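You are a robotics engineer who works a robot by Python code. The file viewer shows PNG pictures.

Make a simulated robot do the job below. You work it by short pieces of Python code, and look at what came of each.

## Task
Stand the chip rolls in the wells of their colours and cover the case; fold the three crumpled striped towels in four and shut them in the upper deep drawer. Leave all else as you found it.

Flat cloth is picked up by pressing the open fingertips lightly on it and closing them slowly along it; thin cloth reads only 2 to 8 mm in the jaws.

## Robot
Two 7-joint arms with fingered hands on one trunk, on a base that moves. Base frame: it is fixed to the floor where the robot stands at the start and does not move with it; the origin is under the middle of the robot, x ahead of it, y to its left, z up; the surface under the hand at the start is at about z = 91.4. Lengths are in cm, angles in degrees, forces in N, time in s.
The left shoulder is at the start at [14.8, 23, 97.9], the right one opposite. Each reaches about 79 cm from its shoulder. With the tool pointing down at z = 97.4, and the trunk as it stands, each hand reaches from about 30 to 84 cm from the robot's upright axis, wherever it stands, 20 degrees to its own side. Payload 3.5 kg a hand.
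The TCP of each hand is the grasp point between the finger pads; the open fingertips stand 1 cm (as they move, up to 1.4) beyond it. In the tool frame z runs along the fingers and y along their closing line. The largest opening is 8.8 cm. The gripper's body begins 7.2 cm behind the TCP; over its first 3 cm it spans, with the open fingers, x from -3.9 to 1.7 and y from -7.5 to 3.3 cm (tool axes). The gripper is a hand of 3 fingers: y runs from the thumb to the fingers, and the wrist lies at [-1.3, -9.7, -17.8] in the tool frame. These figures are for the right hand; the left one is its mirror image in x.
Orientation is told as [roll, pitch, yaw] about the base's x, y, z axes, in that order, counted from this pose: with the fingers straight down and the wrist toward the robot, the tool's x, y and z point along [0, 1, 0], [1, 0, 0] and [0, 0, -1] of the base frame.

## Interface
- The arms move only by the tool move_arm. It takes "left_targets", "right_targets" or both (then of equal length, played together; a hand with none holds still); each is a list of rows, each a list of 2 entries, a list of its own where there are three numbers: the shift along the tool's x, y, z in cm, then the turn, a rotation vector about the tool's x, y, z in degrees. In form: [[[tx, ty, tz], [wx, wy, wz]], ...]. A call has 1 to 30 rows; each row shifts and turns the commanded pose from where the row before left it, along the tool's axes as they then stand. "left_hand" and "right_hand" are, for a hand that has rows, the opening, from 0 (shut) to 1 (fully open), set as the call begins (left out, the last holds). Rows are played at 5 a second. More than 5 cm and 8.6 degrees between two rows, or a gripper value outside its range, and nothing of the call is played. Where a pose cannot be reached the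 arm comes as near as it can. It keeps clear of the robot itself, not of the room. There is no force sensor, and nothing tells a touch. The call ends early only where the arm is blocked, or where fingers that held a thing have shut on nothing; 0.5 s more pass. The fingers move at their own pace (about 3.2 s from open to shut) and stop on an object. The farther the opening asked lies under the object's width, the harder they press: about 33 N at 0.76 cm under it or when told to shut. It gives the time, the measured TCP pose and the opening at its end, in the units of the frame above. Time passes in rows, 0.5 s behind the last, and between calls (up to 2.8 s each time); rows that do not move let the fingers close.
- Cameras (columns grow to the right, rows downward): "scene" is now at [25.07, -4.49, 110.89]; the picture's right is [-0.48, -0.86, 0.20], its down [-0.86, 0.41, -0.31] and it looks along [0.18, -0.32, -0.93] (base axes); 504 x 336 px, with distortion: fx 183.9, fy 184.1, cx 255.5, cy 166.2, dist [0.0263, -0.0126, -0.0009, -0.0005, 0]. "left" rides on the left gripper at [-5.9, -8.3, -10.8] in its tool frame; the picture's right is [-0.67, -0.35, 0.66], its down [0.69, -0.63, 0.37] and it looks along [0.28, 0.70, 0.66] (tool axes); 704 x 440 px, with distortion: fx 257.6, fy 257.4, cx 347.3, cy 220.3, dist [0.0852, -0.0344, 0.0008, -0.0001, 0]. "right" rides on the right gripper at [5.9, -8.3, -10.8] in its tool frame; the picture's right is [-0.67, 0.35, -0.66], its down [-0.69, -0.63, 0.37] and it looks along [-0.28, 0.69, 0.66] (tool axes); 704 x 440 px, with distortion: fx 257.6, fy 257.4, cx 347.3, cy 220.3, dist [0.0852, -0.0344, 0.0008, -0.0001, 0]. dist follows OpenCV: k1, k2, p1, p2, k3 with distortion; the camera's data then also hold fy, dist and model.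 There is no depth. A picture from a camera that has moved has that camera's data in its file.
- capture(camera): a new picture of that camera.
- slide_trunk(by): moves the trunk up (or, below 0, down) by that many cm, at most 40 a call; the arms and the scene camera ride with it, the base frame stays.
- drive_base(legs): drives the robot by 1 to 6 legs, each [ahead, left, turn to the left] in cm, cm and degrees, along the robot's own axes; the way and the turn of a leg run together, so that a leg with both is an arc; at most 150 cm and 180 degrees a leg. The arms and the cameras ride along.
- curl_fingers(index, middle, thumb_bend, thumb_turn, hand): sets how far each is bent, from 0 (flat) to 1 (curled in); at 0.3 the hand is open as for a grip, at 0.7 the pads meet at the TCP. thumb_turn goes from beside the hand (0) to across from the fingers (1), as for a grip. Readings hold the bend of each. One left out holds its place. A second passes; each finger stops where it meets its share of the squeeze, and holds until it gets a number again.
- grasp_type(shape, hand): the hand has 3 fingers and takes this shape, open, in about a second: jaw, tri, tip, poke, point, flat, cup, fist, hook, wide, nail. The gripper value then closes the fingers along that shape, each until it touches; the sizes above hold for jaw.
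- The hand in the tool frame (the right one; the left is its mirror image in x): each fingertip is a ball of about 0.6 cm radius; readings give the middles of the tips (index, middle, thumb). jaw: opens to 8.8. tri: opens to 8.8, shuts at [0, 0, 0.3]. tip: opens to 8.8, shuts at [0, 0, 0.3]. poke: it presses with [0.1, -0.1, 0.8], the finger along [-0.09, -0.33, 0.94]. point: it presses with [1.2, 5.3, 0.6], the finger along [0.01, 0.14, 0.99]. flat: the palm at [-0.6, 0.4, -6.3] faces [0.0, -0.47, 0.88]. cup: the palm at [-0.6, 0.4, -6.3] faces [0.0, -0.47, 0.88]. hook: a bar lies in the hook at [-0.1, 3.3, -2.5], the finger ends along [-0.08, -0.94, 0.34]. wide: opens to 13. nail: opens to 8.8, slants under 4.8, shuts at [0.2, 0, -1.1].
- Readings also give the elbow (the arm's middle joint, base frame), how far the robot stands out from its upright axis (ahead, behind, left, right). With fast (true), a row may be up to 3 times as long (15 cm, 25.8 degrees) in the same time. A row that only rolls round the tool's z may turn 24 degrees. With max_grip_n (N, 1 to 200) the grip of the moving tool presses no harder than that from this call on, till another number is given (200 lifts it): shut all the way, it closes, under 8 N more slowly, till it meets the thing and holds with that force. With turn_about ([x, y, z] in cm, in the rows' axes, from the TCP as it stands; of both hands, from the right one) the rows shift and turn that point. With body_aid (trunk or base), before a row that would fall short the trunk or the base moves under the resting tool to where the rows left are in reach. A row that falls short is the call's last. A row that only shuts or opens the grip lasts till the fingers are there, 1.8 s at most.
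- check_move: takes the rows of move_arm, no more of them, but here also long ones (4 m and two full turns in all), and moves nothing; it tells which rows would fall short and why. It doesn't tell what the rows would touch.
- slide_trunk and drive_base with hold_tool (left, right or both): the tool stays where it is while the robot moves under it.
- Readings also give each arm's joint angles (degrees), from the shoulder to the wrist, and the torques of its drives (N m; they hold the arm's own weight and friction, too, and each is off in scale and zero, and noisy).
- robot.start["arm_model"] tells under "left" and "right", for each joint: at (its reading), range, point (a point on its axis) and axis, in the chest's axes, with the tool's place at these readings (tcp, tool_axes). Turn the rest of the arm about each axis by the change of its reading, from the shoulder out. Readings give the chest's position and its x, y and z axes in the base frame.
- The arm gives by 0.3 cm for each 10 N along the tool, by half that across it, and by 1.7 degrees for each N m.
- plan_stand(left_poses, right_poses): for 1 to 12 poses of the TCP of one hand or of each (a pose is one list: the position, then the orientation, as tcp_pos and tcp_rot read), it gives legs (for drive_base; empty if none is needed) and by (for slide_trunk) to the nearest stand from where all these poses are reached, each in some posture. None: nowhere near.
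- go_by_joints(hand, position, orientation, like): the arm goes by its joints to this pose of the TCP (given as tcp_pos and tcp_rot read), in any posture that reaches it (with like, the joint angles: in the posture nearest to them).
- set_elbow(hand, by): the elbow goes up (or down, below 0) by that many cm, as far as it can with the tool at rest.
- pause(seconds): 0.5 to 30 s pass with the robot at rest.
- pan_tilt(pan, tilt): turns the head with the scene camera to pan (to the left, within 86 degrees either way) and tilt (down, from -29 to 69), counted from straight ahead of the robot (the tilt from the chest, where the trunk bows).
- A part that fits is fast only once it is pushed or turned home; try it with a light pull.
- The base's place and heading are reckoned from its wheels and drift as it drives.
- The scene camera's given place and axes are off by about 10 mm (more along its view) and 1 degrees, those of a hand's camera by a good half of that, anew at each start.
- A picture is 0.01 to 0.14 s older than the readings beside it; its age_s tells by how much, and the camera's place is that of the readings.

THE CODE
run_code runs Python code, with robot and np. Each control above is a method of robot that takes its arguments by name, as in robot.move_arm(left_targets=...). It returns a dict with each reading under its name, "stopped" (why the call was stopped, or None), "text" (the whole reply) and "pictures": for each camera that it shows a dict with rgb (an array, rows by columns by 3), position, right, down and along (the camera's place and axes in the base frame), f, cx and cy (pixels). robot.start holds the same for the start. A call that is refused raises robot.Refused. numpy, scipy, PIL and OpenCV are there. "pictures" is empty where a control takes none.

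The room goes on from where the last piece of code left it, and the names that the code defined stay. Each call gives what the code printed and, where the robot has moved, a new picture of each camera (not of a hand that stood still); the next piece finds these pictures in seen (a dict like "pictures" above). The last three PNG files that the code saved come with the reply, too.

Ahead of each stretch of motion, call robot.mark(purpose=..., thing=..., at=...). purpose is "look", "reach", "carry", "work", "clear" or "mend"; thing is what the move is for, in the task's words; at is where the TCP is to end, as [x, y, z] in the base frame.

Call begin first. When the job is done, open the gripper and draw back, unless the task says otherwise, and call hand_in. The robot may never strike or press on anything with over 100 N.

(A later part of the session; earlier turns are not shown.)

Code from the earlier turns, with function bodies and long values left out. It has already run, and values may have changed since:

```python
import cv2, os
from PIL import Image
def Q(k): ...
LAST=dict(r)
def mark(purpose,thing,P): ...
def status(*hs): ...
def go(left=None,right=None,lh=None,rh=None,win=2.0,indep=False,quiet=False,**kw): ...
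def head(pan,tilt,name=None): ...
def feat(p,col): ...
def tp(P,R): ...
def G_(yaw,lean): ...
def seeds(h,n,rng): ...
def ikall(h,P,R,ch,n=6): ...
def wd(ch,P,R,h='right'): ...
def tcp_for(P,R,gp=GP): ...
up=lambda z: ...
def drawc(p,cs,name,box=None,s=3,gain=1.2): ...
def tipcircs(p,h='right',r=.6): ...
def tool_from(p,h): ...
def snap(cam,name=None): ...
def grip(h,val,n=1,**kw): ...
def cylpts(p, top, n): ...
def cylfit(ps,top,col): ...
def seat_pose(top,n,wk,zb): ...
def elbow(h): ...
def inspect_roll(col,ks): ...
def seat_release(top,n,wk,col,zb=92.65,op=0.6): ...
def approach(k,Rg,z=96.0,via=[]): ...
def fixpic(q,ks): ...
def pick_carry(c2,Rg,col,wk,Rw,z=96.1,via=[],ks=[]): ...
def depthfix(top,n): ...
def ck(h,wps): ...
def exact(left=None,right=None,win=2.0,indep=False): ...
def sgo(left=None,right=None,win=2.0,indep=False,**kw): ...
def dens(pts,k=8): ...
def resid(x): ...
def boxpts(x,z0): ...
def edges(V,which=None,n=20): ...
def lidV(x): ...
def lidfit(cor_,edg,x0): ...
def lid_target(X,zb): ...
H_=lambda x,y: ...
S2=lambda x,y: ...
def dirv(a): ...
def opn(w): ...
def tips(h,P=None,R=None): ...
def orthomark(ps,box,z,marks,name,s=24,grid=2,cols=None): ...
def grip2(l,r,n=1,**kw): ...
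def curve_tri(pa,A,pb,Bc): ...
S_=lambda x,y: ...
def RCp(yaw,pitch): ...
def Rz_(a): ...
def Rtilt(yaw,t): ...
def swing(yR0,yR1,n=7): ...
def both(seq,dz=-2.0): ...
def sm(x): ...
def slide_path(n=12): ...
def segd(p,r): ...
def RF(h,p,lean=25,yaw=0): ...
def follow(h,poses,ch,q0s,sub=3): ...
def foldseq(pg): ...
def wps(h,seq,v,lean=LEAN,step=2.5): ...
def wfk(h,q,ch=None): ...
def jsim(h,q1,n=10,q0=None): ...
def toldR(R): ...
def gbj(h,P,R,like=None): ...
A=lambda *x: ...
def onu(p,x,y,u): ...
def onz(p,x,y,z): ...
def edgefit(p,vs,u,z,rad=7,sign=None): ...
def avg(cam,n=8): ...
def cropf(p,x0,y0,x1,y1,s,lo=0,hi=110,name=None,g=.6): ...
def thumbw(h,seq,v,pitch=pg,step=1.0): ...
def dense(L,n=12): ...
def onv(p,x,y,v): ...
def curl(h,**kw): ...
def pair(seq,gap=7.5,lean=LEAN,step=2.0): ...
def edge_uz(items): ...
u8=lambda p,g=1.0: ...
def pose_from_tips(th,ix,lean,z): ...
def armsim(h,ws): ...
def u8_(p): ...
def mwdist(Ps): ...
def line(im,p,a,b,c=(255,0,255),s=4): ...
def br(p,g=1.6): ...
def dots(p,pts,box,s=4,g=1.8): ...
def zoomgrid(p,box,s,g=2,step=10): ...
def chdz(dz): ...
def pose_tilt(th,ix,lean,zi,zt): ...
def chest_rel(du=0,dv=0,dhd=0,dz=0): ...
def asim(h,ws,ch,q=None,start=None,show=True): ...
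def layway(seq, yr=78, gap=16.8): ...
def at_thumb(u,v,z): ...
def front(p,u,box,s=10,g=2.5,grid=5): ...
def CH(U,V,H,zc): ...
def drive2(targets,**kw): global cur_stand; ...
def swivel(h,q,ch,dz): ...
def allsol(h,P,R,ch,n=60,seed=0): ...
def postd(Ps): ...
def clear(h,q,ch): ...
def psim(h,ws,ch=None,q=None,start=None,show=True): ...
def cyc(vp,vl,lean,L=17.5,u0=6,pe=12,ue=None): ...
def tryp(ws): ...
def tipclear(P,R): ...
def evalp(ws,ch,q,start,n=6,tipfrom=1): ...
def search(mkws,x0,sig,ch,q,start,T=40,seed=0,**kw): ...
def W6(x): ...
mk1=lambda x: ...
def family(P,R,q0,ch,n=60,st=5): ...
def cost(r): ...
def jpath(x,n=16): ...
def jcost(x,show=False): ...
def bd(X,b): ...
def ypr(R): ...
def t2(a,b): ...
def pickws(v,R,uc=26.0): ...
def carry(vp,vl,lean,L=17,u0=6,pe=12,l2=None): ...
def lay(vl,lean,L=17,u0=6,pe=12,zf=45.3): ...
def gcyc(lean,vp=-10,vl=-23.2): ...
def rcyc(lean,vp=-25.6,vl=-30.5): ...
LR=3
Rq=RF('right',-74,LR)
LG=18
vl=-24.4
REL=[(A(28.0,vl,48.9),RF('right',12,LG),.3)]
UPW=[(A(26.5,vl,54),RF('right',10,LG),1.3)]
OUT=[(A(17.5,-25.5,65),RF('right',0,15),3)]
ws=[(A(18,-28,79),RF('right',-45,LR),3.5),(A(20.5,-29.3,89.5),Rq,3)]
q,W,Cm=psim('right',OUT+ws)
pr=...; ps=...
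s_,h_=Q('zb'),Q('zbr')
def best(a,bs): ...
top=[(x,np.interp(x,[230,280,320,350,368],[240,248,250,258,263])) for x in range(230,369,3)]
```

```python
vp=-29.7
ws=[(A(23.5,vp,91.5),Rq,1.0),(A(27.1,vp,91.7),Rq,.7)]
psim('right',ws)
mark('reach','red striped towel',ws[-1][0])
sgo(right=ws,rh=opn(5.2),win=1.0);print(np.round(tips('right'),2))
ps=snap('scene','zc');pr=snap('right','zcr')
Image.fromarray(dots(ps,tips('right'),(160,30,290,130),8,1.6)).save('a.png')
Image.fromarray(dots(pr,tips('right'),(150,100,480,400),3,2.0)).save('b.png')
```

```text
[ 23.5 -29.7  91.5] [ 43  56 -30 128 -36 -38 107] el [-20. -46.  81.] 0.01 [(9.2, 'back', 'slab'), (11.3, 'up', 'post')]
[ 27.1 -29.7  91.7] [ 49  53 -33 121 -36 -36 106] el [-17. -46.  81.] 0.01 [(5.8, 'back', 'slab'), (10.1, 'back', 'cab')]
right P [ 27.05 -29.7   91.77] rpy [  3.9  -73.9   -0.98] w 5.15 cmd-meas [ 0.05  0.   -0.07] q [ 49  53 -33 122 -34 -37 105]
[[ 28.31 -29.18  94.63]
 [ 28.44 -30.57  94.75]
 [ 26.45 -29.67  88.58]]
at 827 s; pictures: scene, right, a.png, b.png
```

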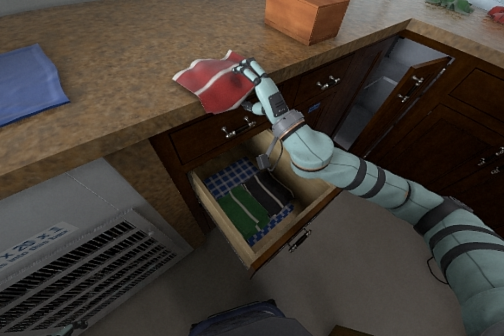

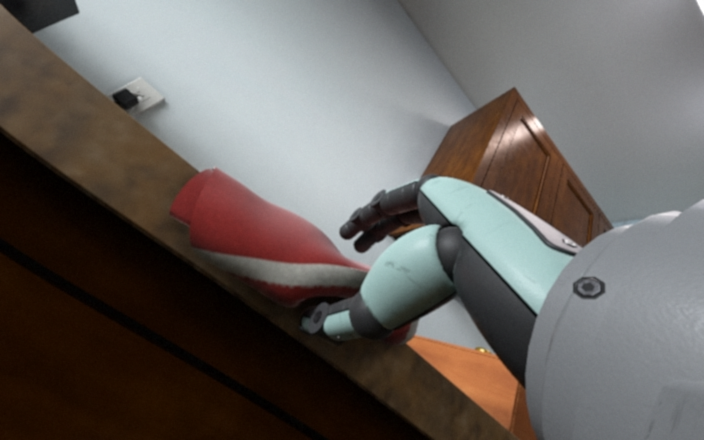

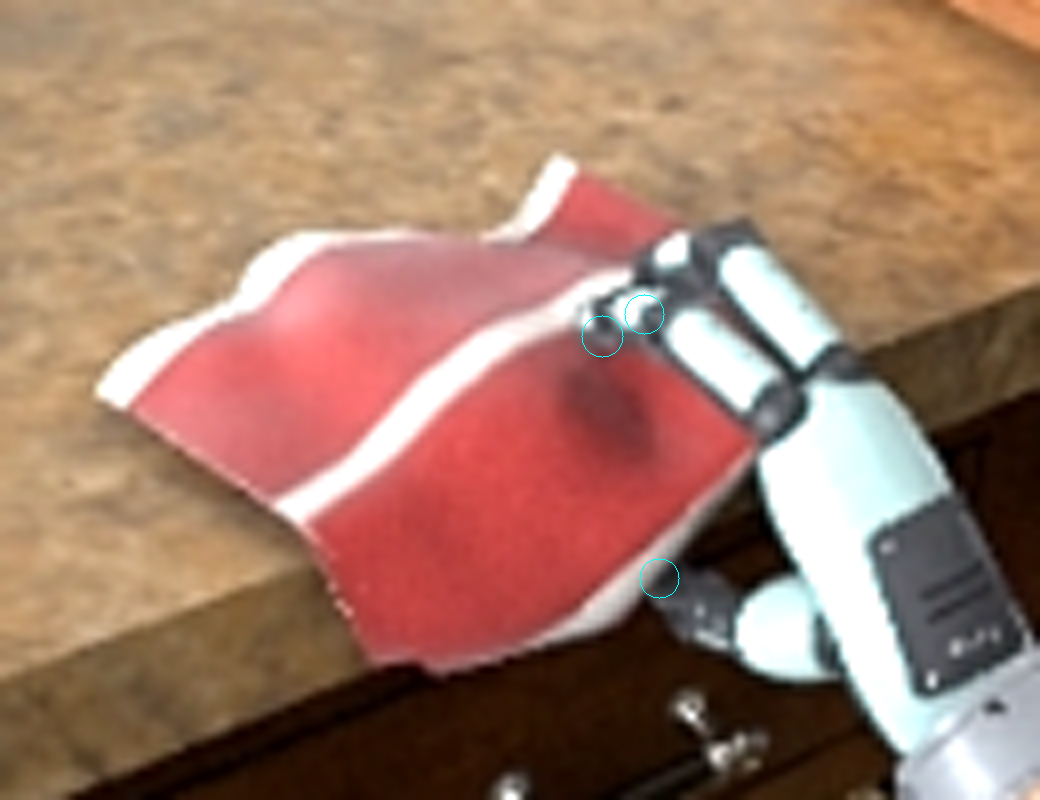

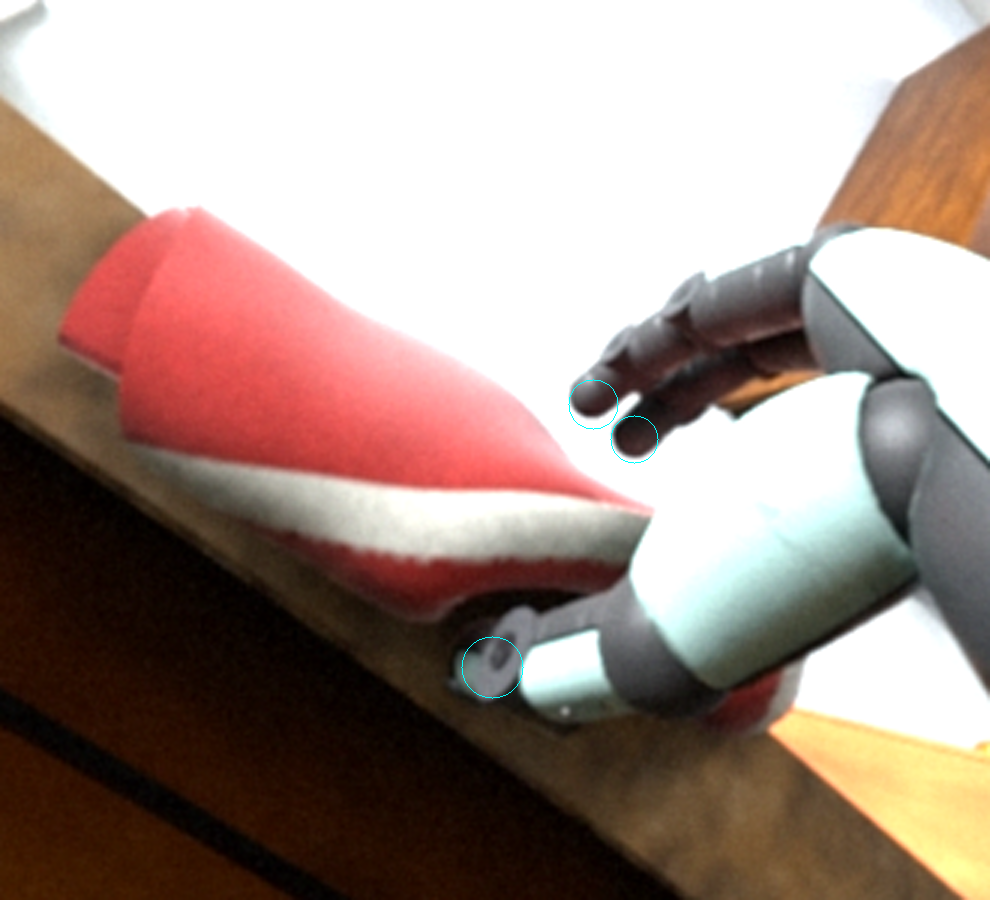

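```python
go(right=[(A(27.15,vp,92.5),Rq,.1)],rh=0,max_grip_n=14,win=1.0,quiet=True);grip('right',0);snap('right','zd0')
mark('carry','red striped towel',A(26,-31,50))
ws=[(A(27.1,vp,95),RF('right',-68,LR),.8),(A(26.5,vp,99),RF('right',-55,LR),.9),(A(25,vp,102.5),RF('right',-43,LR),.9)]
q,W,Cm=psim('right',ws)
sgo(right=ws,win=1.5)
print(np.round(elbow('right'),1),LAST['right_fingertips'])
ps=snap('scene','zd');pr=snap('right','zdr')
Image.fromarray(zoomgrid(ps,(130,0,330,140),5,1.6,20)).save('a.png')
Image.fromarray(cv2.resize(br(pr,1.8)['rgb'],None,fx=1.6,fy=1.6,interpolation=cv2.INTER_CUBIC)).save('b.png')
```

```text
right w 0.0 [[0.52, 0.26, 0.4], [-1.22, 0.44, 0.47], [-0.26, -0.94, 0.27]] t 831.8
[ 27.1 -29.7  95. ] [ 58  61 -36 125 -13 -44 100] el [-16. -48.  87.] 0.02 [(6.2, 'back', 'slab'), (10.7, 'back', 'cab')]
[ 26.5 -29.7  99. ] [ 76  73 -42 128  23 -52  93] el [-15. -50.  96.] 0.0 [(8.0, 'back', 'slab'), (11.5, 'collar', 'slab')]
[ 25.  -29.7 102.5] [ 93  79 -48 126  55 -57  83] el [-15. -50. 103.] 0.0 [(12.0, 'back', 'slab'), (12.6, 'up', 'post')]
right P [ 25.   -29.77 102.52] rpy [  2.9  -42.9    0.12] w 0.0 cmd-meas [-0.    0.07 -0.02] q [ 93  79 -47 127  56 -58  83]
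[-15.4 -50.3 102.6] [[0.52, 0.26, 0.4], [-1.24, 0.31, 0.49], [0.03, -0.91, 0.29]]
at 835 s; pictures: scene, right, a.png, b.png
```

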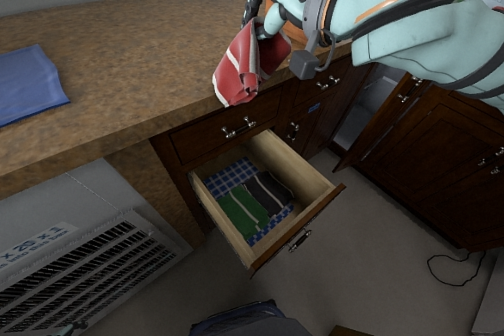

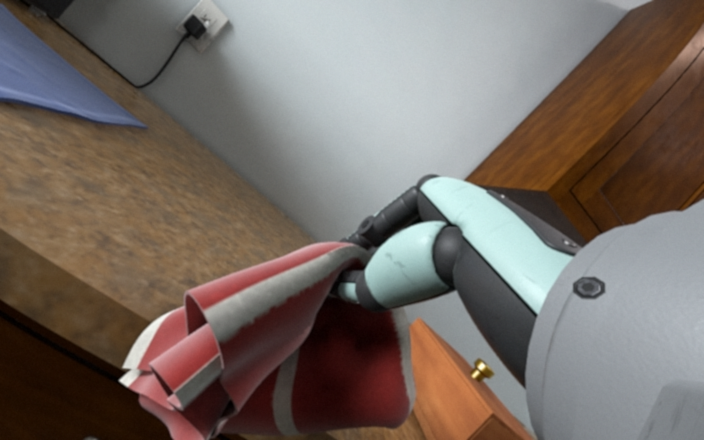

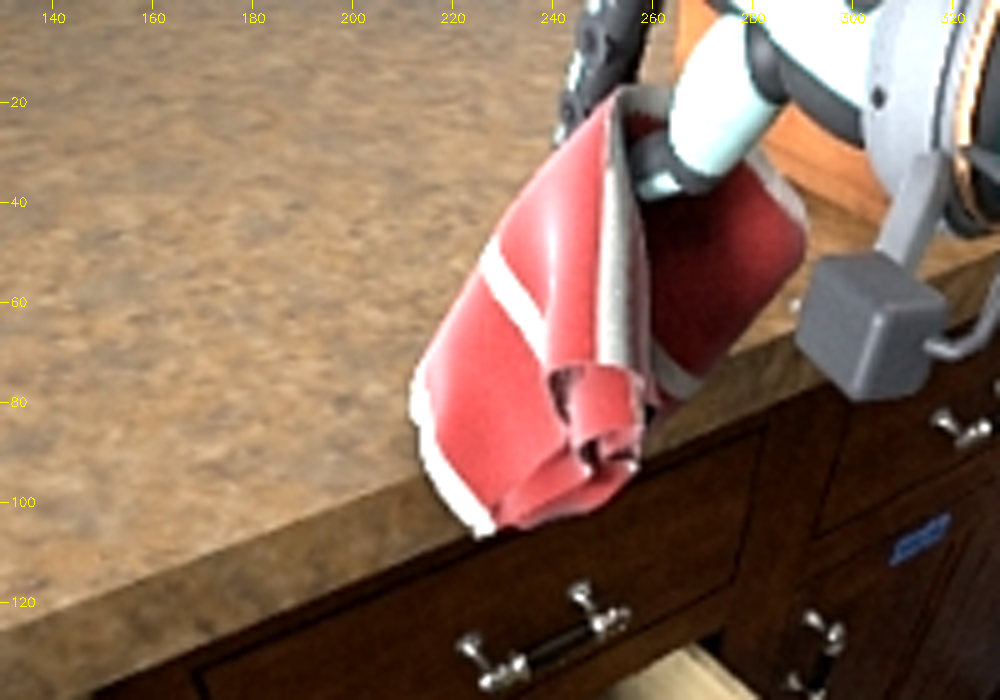

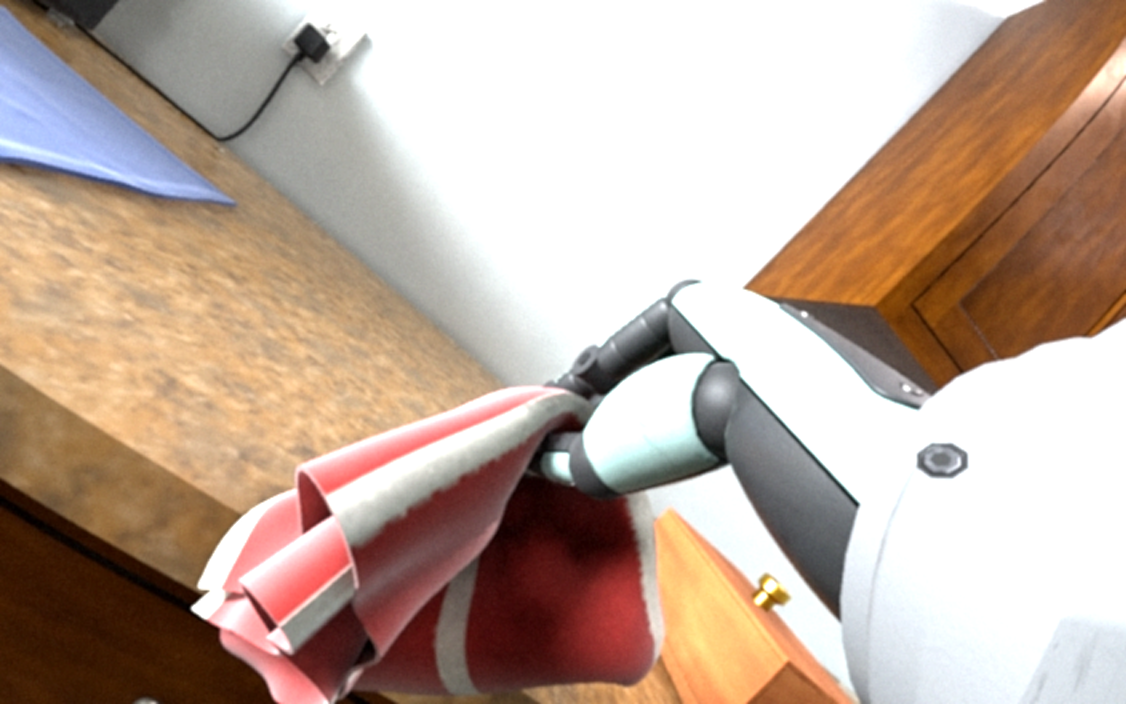

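```python
vl=-31
ws=[(A(21,vp,105.5),RF('right',-33,LR),.9),(A(15.5,-30,100),RF('right',-23,LR),1.3),(A(14,vl,85),RF('right',-5,LR),1.8),(A(15,vl,67),RF('right',16,LR),1.8)]
q,W,Cm=psim('right',ws)
if W<.1 and Cm>2:
    sgo(right=ws,win=2.5)
    print(np.round(elbow('right'),1),LAST['right_fingertips'])
    ps=snap('scene','ze');pr=snap('right','zer')
    Image.fromarray(zoomgrid(avg('scene',5),(215,140,325,250),9,1.9,10)).save('a.png')
    Image.fromarray(zoomgrid(pr,(100,120,480,440),3,2.0,20)).save('b.png')
```

```text
[ 21.  -29.7 105.5] [104  85 -49 126  82 -65  75] el [-18. -50. 107.] 0.03 [(12.8, 'up', 'post'), (16.3, 'back', 'slab')]
[ 15.5 -30.  100. ] [101  94 -50 135  91 -65  74] el [-22. -50. 107.] 0.01 [(11.9, 'up', 'post'), (16.7, 'fore', 'post')]
[ 14. -31.  85.] [ 89  88 -60 135  85 -66  73] el [-20. -51. 103.] 0.0 [(11.6, 'back', 'slab'), (12.2, 'up', 'post')]
[ 15. -31.  67.] [ 80  67 -74 114  82 -70  67] el [-12. -49.  94.] 0.0 [(8.0, 'back', 'hndl'), (11.2, 'back', 'cab')]
right P [ 14.96 -30.92  67.03] rpy [ 3.   15.8   0.02] w 0.0 cmd-meas [ 0.04 -0.08 -0.03] q [ 80  68 -72 115  82 -71  68]
[-12.3 -49.5  94. ] [[0.52, 0.26, 0.4], [-1.24, 0.31, 0.49], [0.03, -0.91, 0.29]]
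at 843 s; pictures: scene, right, a.png, b.png
```

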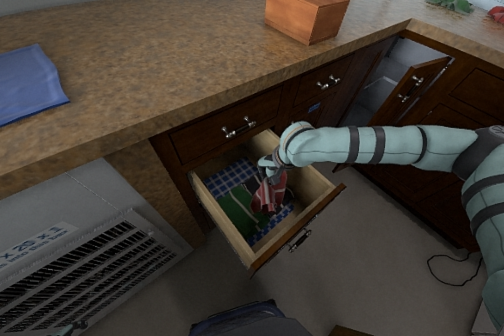

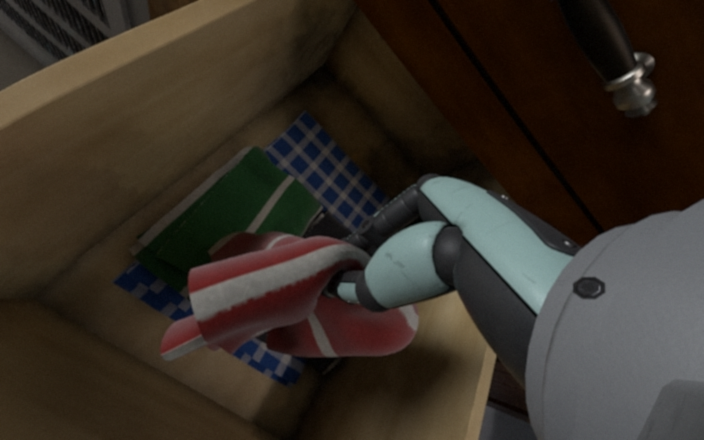

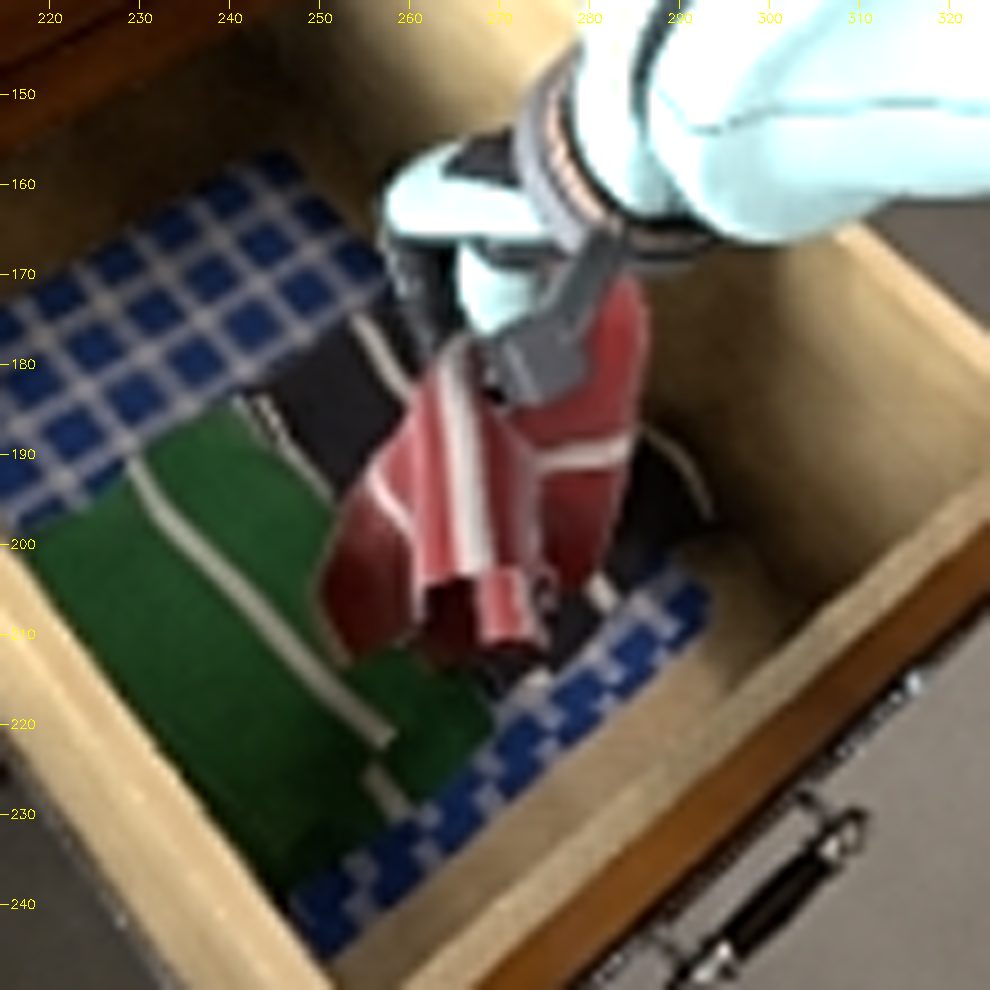

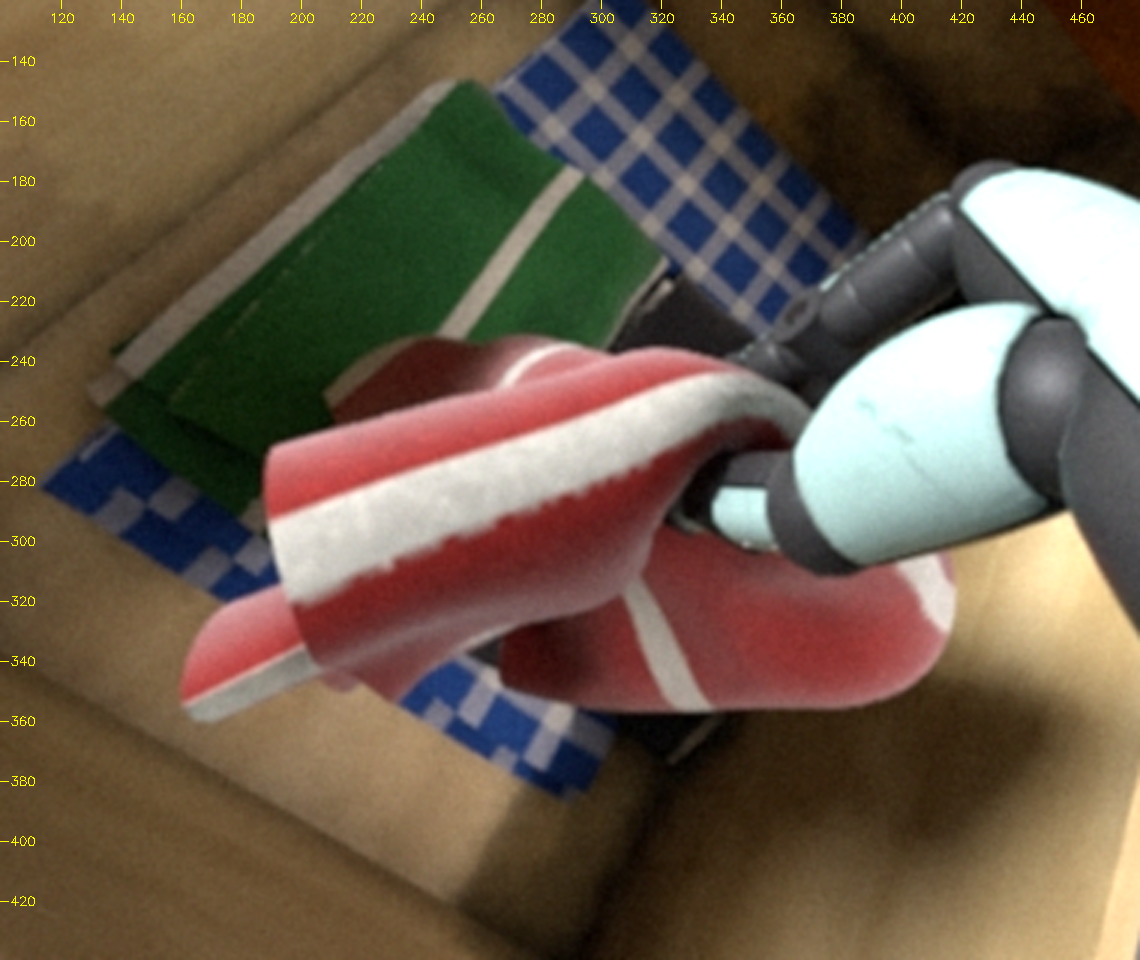

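```python
grip('right',0,n=2,max_grip_n=5)
ps=snap('scene','zf');pr=snap('right','zfr')
s_,h_=Q('ze'),Q('zer')
print('left tail',t2((253,213),(208,251)),'right tail',t2((279,205),(267,348)),'left ear',t2((272,211),(165,357)),'outer ear',t2((267,203),(193,305)),'right ear',t2((284,171),(415,325)))
Image.fromarray(zoomgrid(avg('scene',5),(215,140,325,250),9,1.9,10)).save('a.png')
Image.fromarray(zoomgrid(pr,(100,120,480,440),3,2.0,20)).save('b.png')
```

```text
right w 0.0 [[0.34, 0.08, 0.28], [-0.86, 0.35, 0.49], [-0.04, -1.13, 0.35]] t 844.2
left tail (array([ 12.68, -24.39,  57.29]), 0.07) right tail (array([  9.52, -33.14,  57.05]), 0.01) left ear (array([  7.5 , -26.42,  66.42]), 0.13) outer ear (array([  9.57, -25.82,  68.83]), 0.01) right ear (array([ 15.51, -38.22,  66.37]), 0.43)
at 845 s; pictures: scene, a.png, b.png
```

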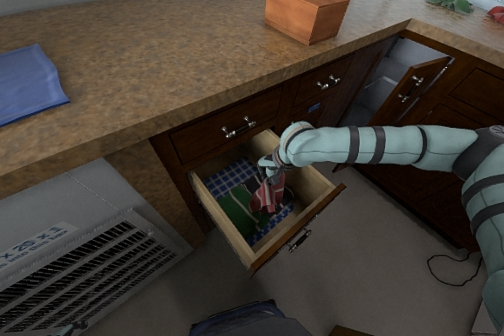

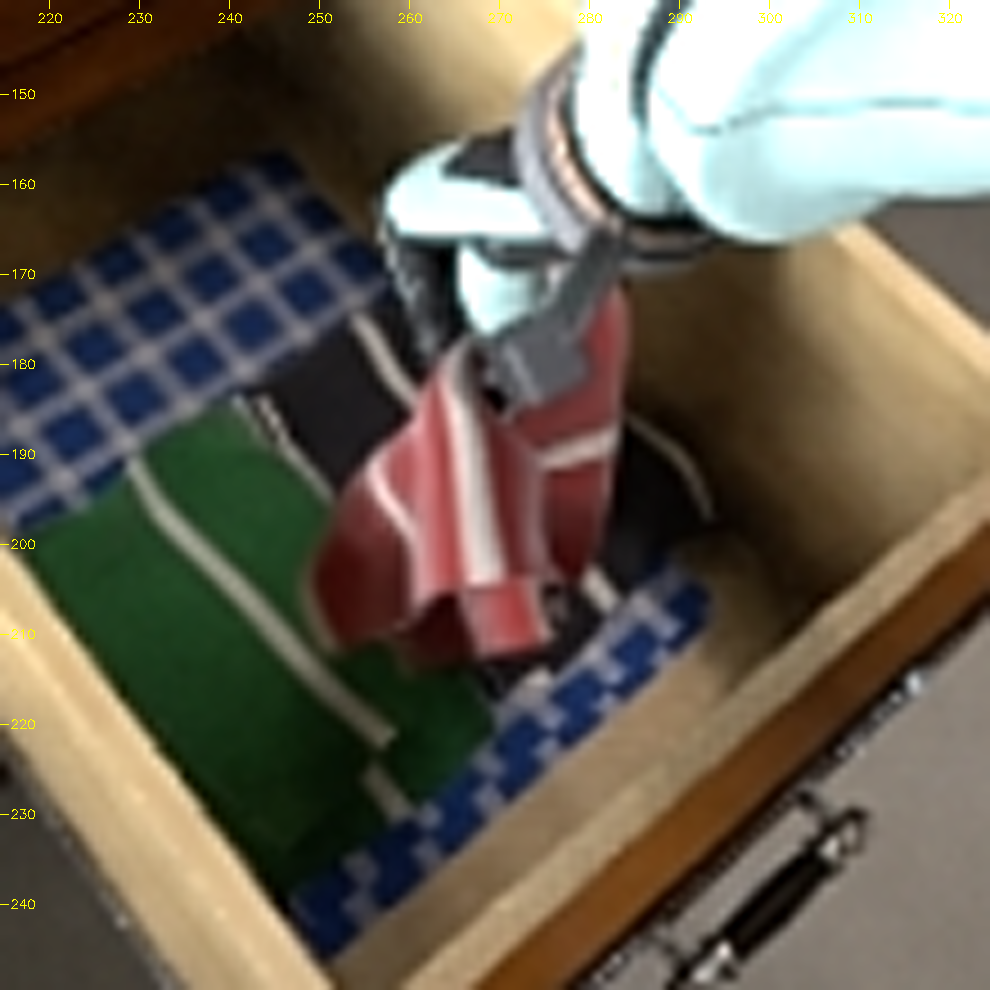

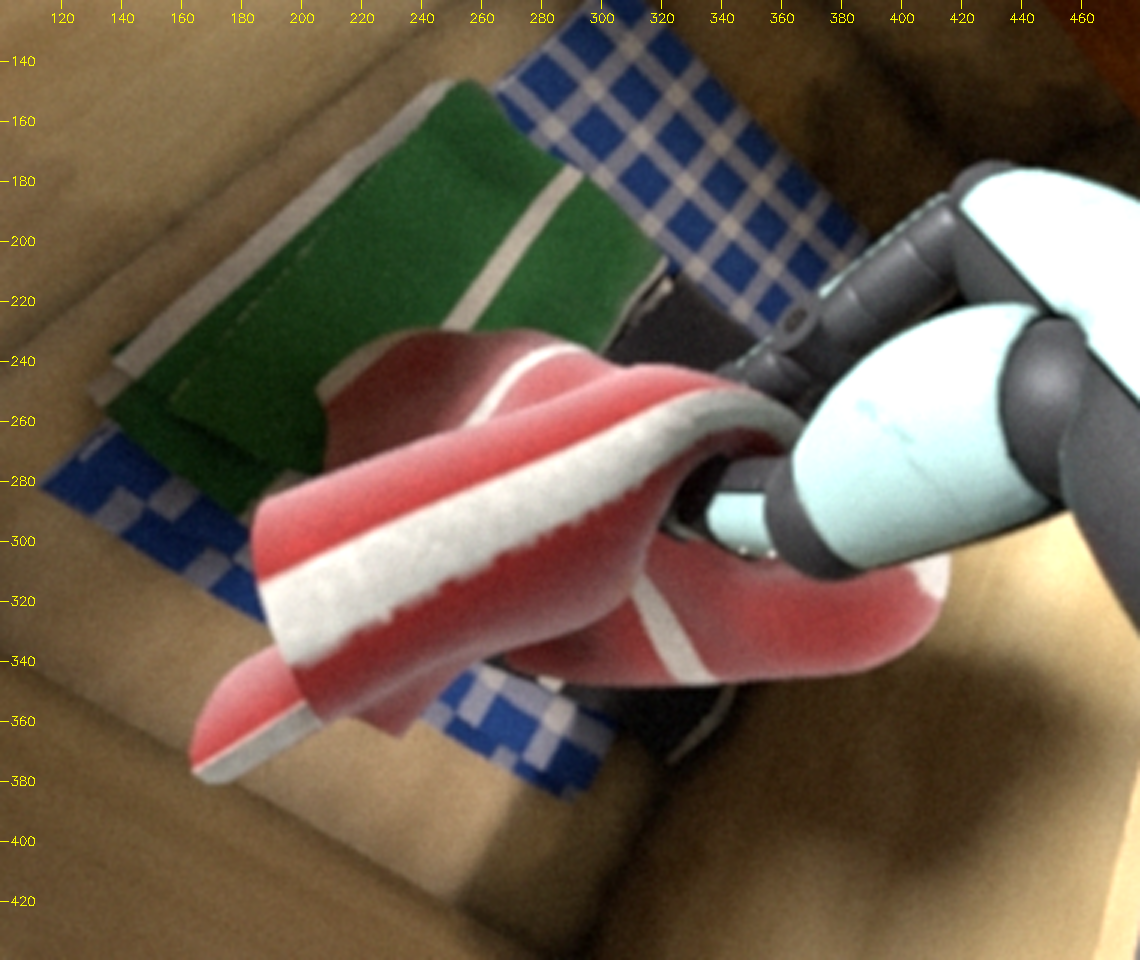

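```python
vl=-31.3
def RY(p,y=0,l=LR): return RF('right',p,l,y)
LY=[(A(14.5,vl,60.3),RY(20,-8),1.3),(A(21,vl,56.2),RY(22,-10),1.0),(A(26,vl,49.6),RY(22,-10),.9)]
q,W,Cm=psim('right',LY)
if W<.1 and Cm>1.8:
    sgo(right=LY[:2],rh=0,max_grip_n=12,win=1.5,quiet=True);snap('right','zg0');snap('scene','zg0s')
    Image.fromarray(zoomgrid(Q('zg0'),(60,120,480,440),3,2.6,20)).save('b.png')
    Image.fromarray(zoomgrid(Q('zg0s'),(205,140,315,250),9,2.2,10)).save('a.png')
```

```text
[ 14.5 -31.3  60.3] [ 75  61 -76 106  76 -69  73] el [-11. -48.  90.] 0.01 [(8.2, 'collar', 'frontin'), (8.5, 'cam', 'frontin')]
[ 21.  -31.3  56.2] [ 77  47 -76  83  80 -67  64] el [ -6. -44.  87.] 0.03 [(5.1, 'wr', 'hndl'), (5.6, 'back', 'cab')]
[ 26.  -31.3  49.6] [ 76  30 -75  52  82 -58  46] el [ -2. -37.  83.] 0.0 [(2.7, 'collar', 'cab'), (3.2, 'wr', 'cab')]
at 850 s; pictures: scene, right, b.png, a.png
```

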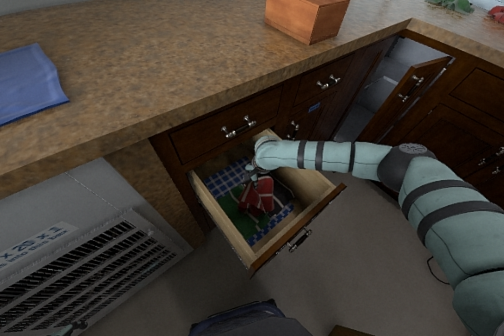

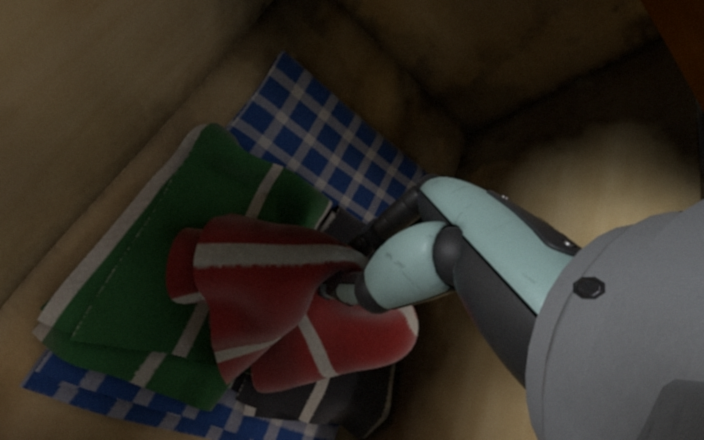

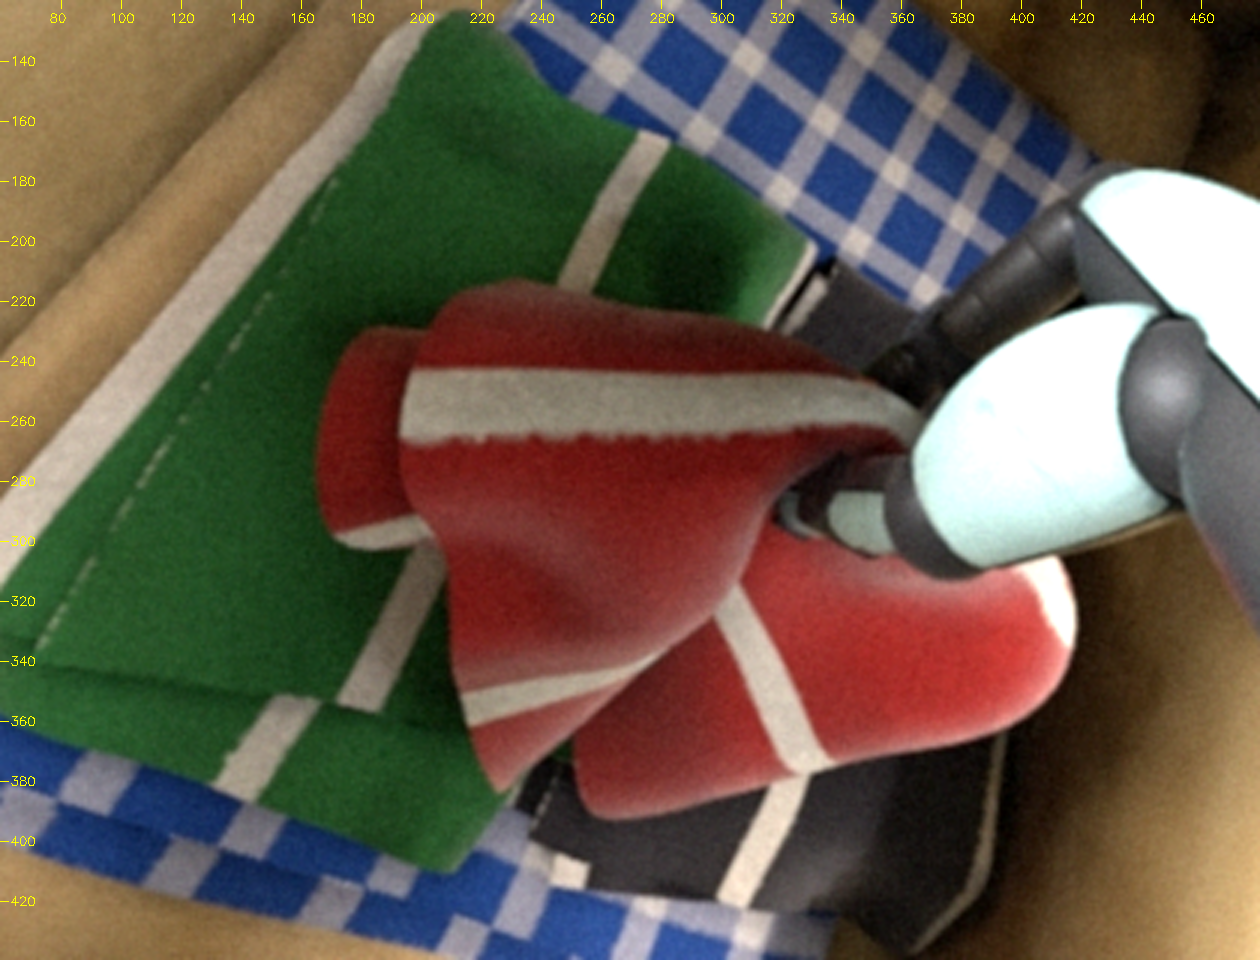

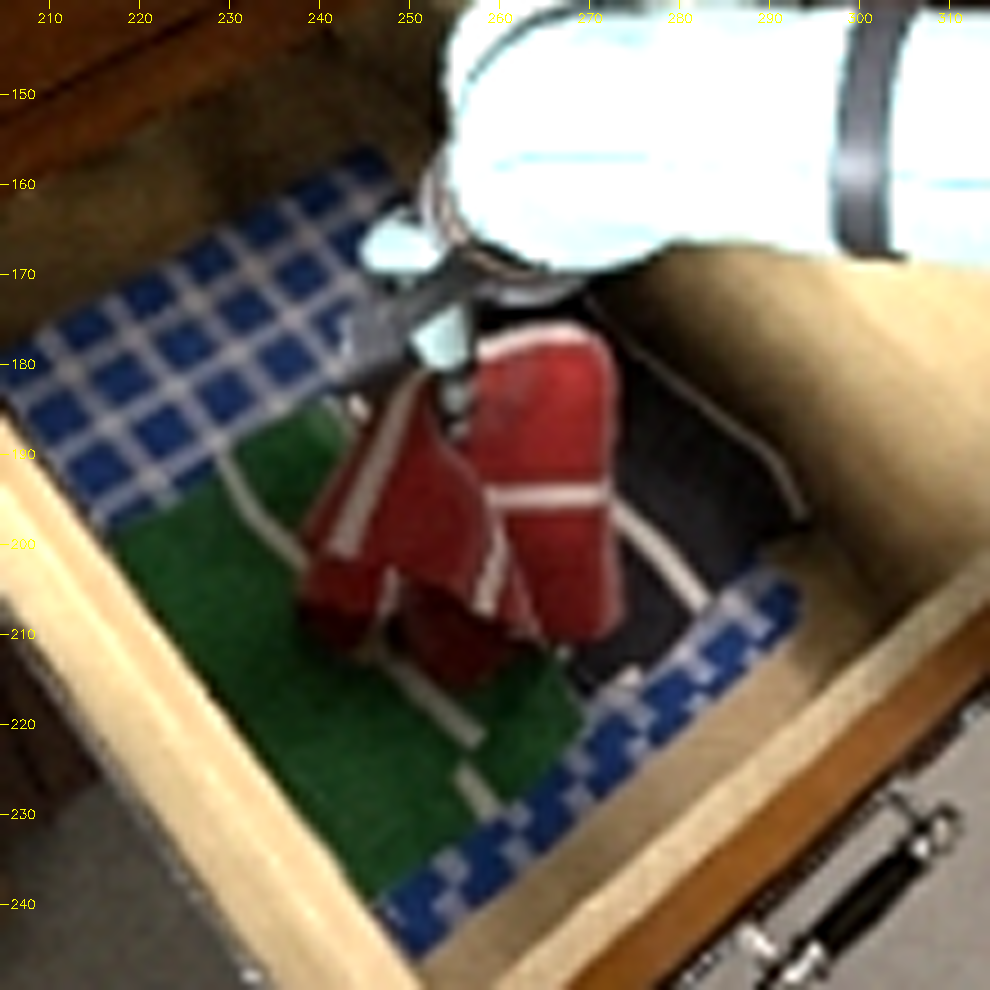

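```python
LY=[(A(24.8,vl,49.8),RY(25,-10),.7)]
q,W,Cm=psim('right',LY)
if W<.1 and Cm>1.8:
    sgo(right=LY,win=1.5);snap('right','zh0');snap('scene','zh0s')
    Image.fromarray(zoomgrid(Q('zh0'),(60,120,480,440),3,2.8,20)).save('b.png')
    Image.fromarray(zoomgrid(avg('scene',4),(205,140,315,250),9,2.3,10)).save('a.png')
```

```text
[ 24.8 -31.3  49.8] [ 76  31 -76  54  85 -61  46] el [ -2. -38.  83.] 0.0 [(3.0, 'collar', 'cab'), (3.4, 'wr', 'cab')]
right P [ 24.77 -31.23  49.88] rpy [ 3.3  25.   -9.98] w 0.0 cmd-meas [ 0.03 -0.07 -0.08] q [ 76  33 -76  57  84 -62  48]
at 853 s; pictures: scene, right, b.png, a.png
```

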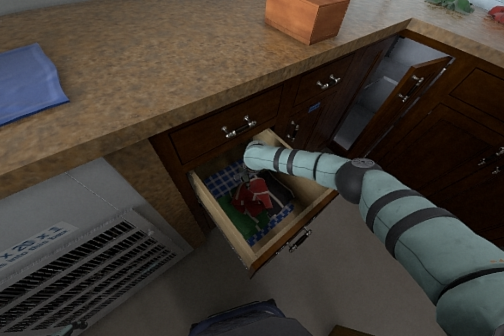

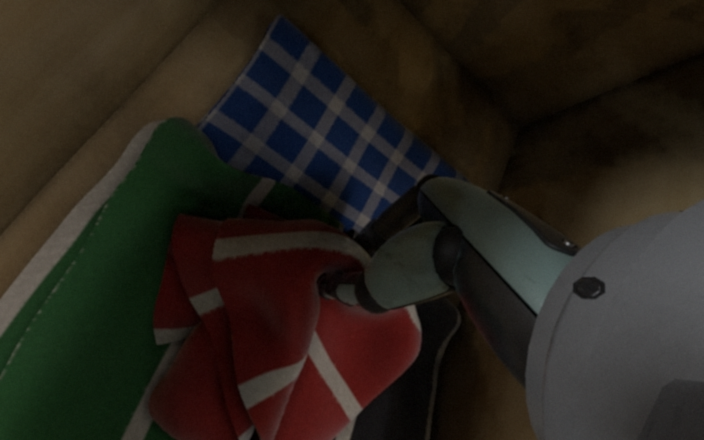

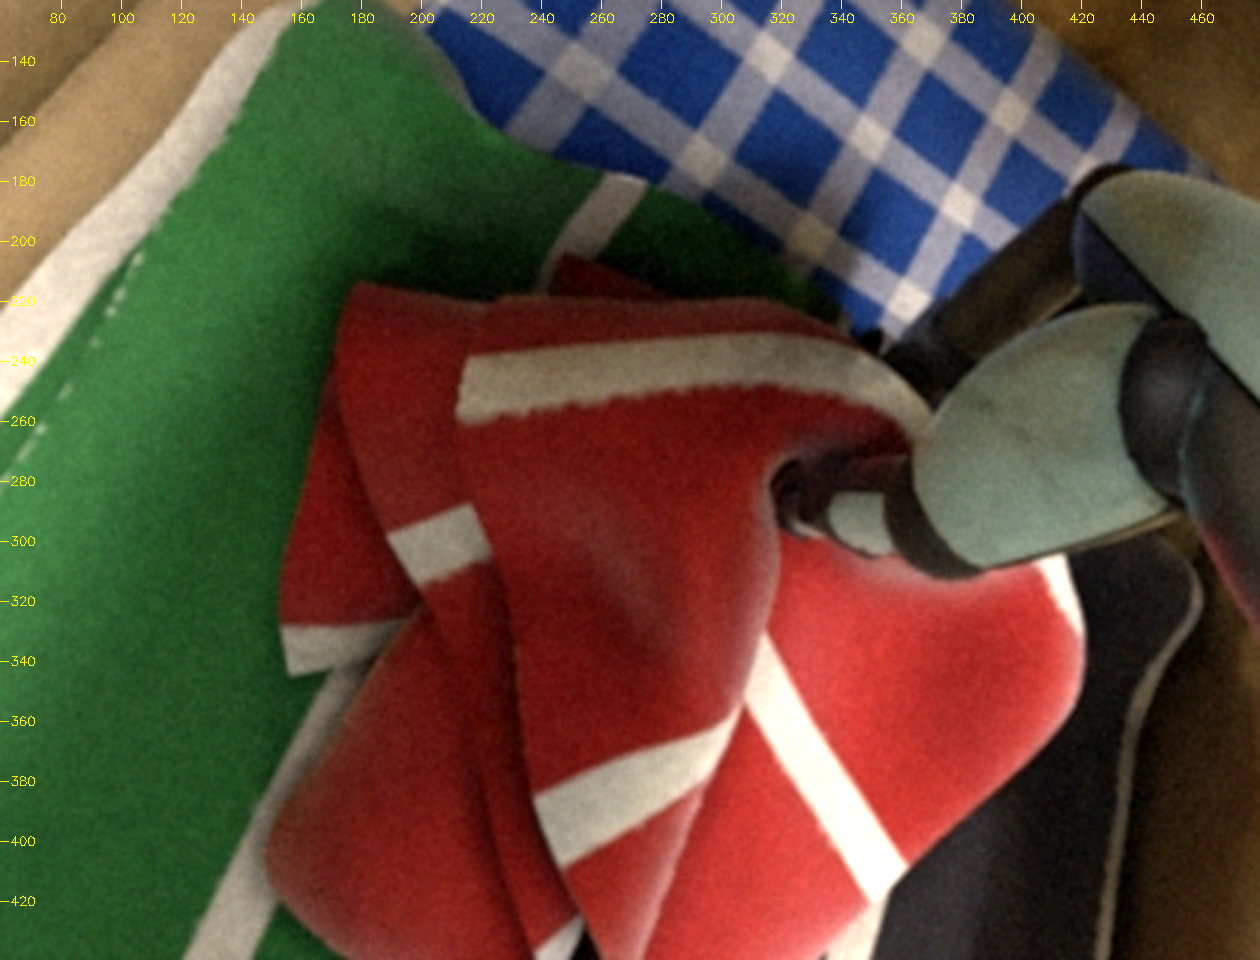

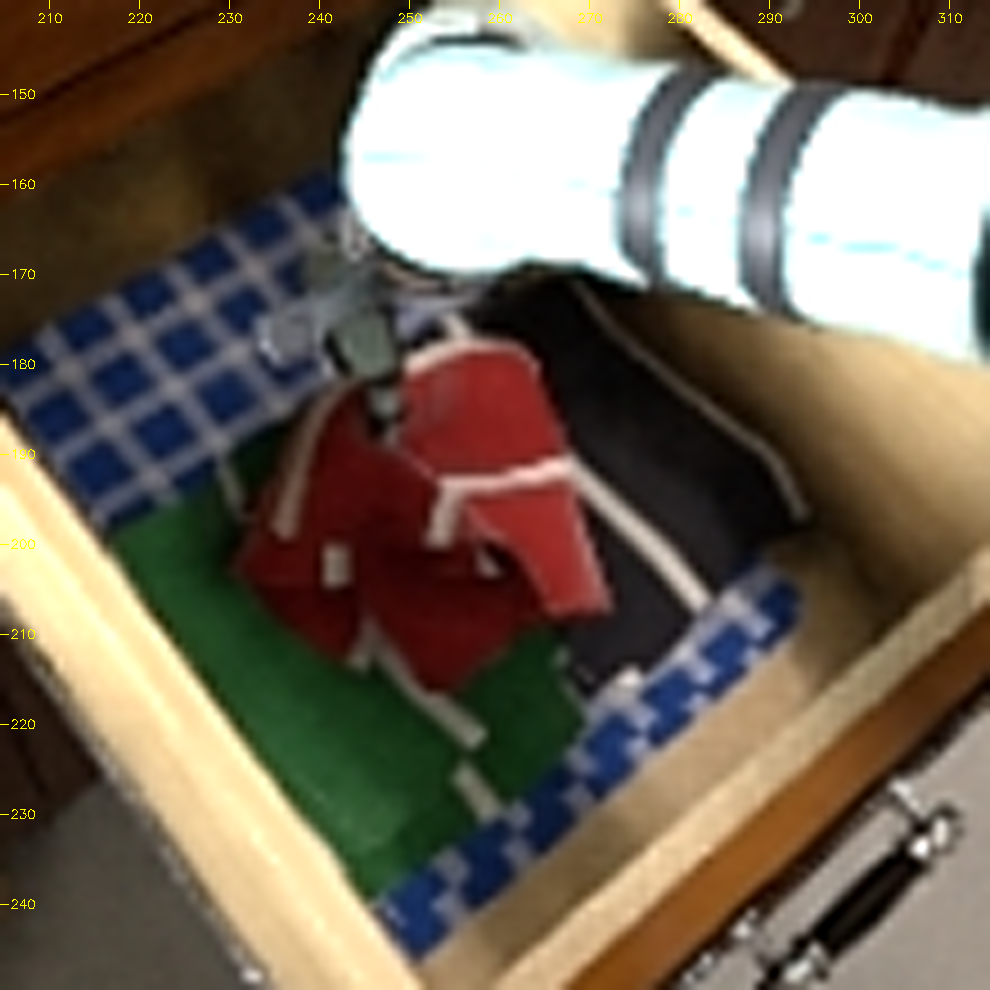

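```python
def turnlay(y,l,v0=-24):
    return [(A(21,vl,56.5),RY(22,-10),1.2),(A(16,vl,66),RY(14,-10),1.5),(A(15,-30,86),RY(0,-15),2.2),(A(19,-28,104),RY(-10,-35,5),2.2),(A(27,v0,108),RY(-2,y+12,l),1.8),(A(33.5,v0,107),RY(8,y,l),1.6),
      (A(33.5,v0-1.5,104.3),RY(12,y,l),1.0),(A(33.5,v0-8,100),RY(14,y,l),1.0),(A(33.5,v0-14,93.8),RY(14,y,l),.9),(A(30.5,v0-14.5,93.8),RY(14,y,l),.9)]
for y,l in((-80,8),(-70,12)):print(y,l);psim('right',turnlay(y,l))
```

```text
-80 8
[ 21.  -31.3  56.5] [ 77  48 -76  84  81 -67  64] el [ -6. -44.  87.] 0.03 [(3.1, 'collar', 'cab'), (4.0, 'wr', 'cab')]
[ 16.  -31.3  66. ] [ 79  66 -73 113  76 -72  80] el [-12. -49.  93.] 0.03 [(5.6, 'back', 'cab'), (5.9, 'wr', 'hndl')]
[ 15. -30.  86.] [ 98  80 -64 133  92 -87  98] el [-15. -50. 103.] 0.0 [(7.5, 'back', 'hndl'), (10.6, 'back', 'cab')]
[ 19. -28. 104.] [ 130   70  -68  118  115 -116  125] el [-10. -45. 113.] 0.0 [(10.6, 'back', 'slab'), (13.1, 'up', 'post')]
[ 27. -24. 108.] [ 147   44  -87   79  135 -130  153] el [ -2. -33. 119.] 0.0 [(13.2, 'up', 'post'), (20.1, 'back', 'slab')]
[ 33.5 -24.  107. ] [ 143   26  -88   43  138 -133  148] el [  3. -26. 116.] 0.01 [(13.2, 'up', 'post'), (20.8, 'back', 'slab')]
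[ 33.5 -25.5 104.3] [ 140   31  -87   48  137 -129  147] el [  3. -29. 115.] 0.01 [(13.2, 'up', 'post'), (19.4, 'back', 'slab')]
[ 33.5 -32.  100. ] [ 132   39  -85   54  130 -122  141] el [  2. -34. 112.] 0.01 [(12.5, 'back', 'slab'), (13.3, 'up', 'post')]
[ 33.5 -38.   93.8] [ 124   45  -84   58  120 -112  134] el [  1. -38. 109.] 0.01 [(6.3, 'back', 'slab'), (10.3, 'back', 'cab')]
[ 30.5 -38.5  93.8] [ 124   52  -85   70  122 -113  138] el [ -2. -41. 109.] 0.01 [(6.3, 'back', 'slab'), (10.3, 'back', 'cab')]
-70 12
[ 21.  -31.3  56.5] [ 77  48 -76  84  81 -67  64] el [ -6. -44.  87.] 0.03 [(3.1, 'collar', 'cab'), (4.0, 'wr', 'cab')]
[ 16.  -31.3  66. ] [ 79  66 -73 113  76 -72  80] el [-12. -49.  93.] 0.03 [(5.6, 'back', 'cab'), (5.9, 'wr', 'hndl')]
[ 15. -30.  86.] [ 98  80 -64 133  92 -87  98] el [-15. -50. 103.] 0.0 [(7.5, 'back', 'hndl'), (10.6, 'back', 'cab')]
[ 19. -28. 104.] [ 130   70  -68  118  115 -116  125] el [-10. -45. 113.] 0.0 [(10.6, 'back', 'slab'), (13.1, 'up', 'post')]
[ 27. -24. 108.] [ 141   49  -79   87  125 -124  144] el [ -3. -37. 117.] 0.0 [(13.2, 'up', 'post'), (20.6, 'back', 'slab')]
[ 33.5 -24.  107. ] [ 140   34  -81   55  129 -125  142] el [  2. -30. 116.] 0.03 [(13.2, 'up', 'post'), (20.7, 'back', 'slab')]
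[ 33.5 -25.5 104.3] [ 136   37  -80   58  129 -122  141] el [  2. -33. 114.] 0.0 [(13.3, 'up', 'post'), (19.3, 'back', 'slab')]
[ 33.5 -32.  100. ] [ 128   44  -78   62  122 -116  133] el [  1. -37. 111.] 0.01 [(12.4, 'back', 'slab'), (13.3, 'up', 'post')]
[ 33.5 -38.   93.8] [ 120   49  -76   65  113 -107  126] el [ -1. -41. 107.] 0.01 [(6.2, 'back', 'slab'), (10.2, 'back', 'cab')]
[ 30.5 -38.5  93.8] [ 119   56  -77   75  115 -108  130] el [ -3. -43. 108.] 0.01 [(6.2, 'back', 'slab'), (10.2, 'back', 'cab')]
at 853 s; pictures: none, as the robot has not moved
```

```python
TL_=turnlay(-80,7,-27)
mark('mend','red striped towel, turn it to take it by its short side',TL_[-1][0])
q,W,Cm=psim('right',TL_[:6],show=False)
if W<.1 and Cm>2:
    sgo(right=TL_[:6],win=2.5)
    print(np.round(elbow('right'),1),LAST['right_fingertips'])
    ps=head(-8,14,'zi');pr=snap('right','zir')
    Image.fromarray(cv2.resize(br(ps,1.3)['rgb'],None,fx=2.5,fy=2.5,interpolation=cv2.INTER_CUBIC)).save('a.png')
    Image.fromarray(zoomgrid(pr,(100,120,480,440),3,1.6,20)).save('b.png')
```

```text
right P [ 33.59 -26.96 107.16] rpy [  7.1    8.   -80.18] w 0.0 cmd-meas [-0.09 -0.04 -0.16] q [ 143   29  -89   42  138 -132  144]
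[  2.6 -27.7 116.2] [[0.2, 0.1, 0.33], [-0.75, 0.24, 0.48], [-0.04, -1.13, 0.35]]
at 864 s; pictures: scene, right, a.png, b.png
```

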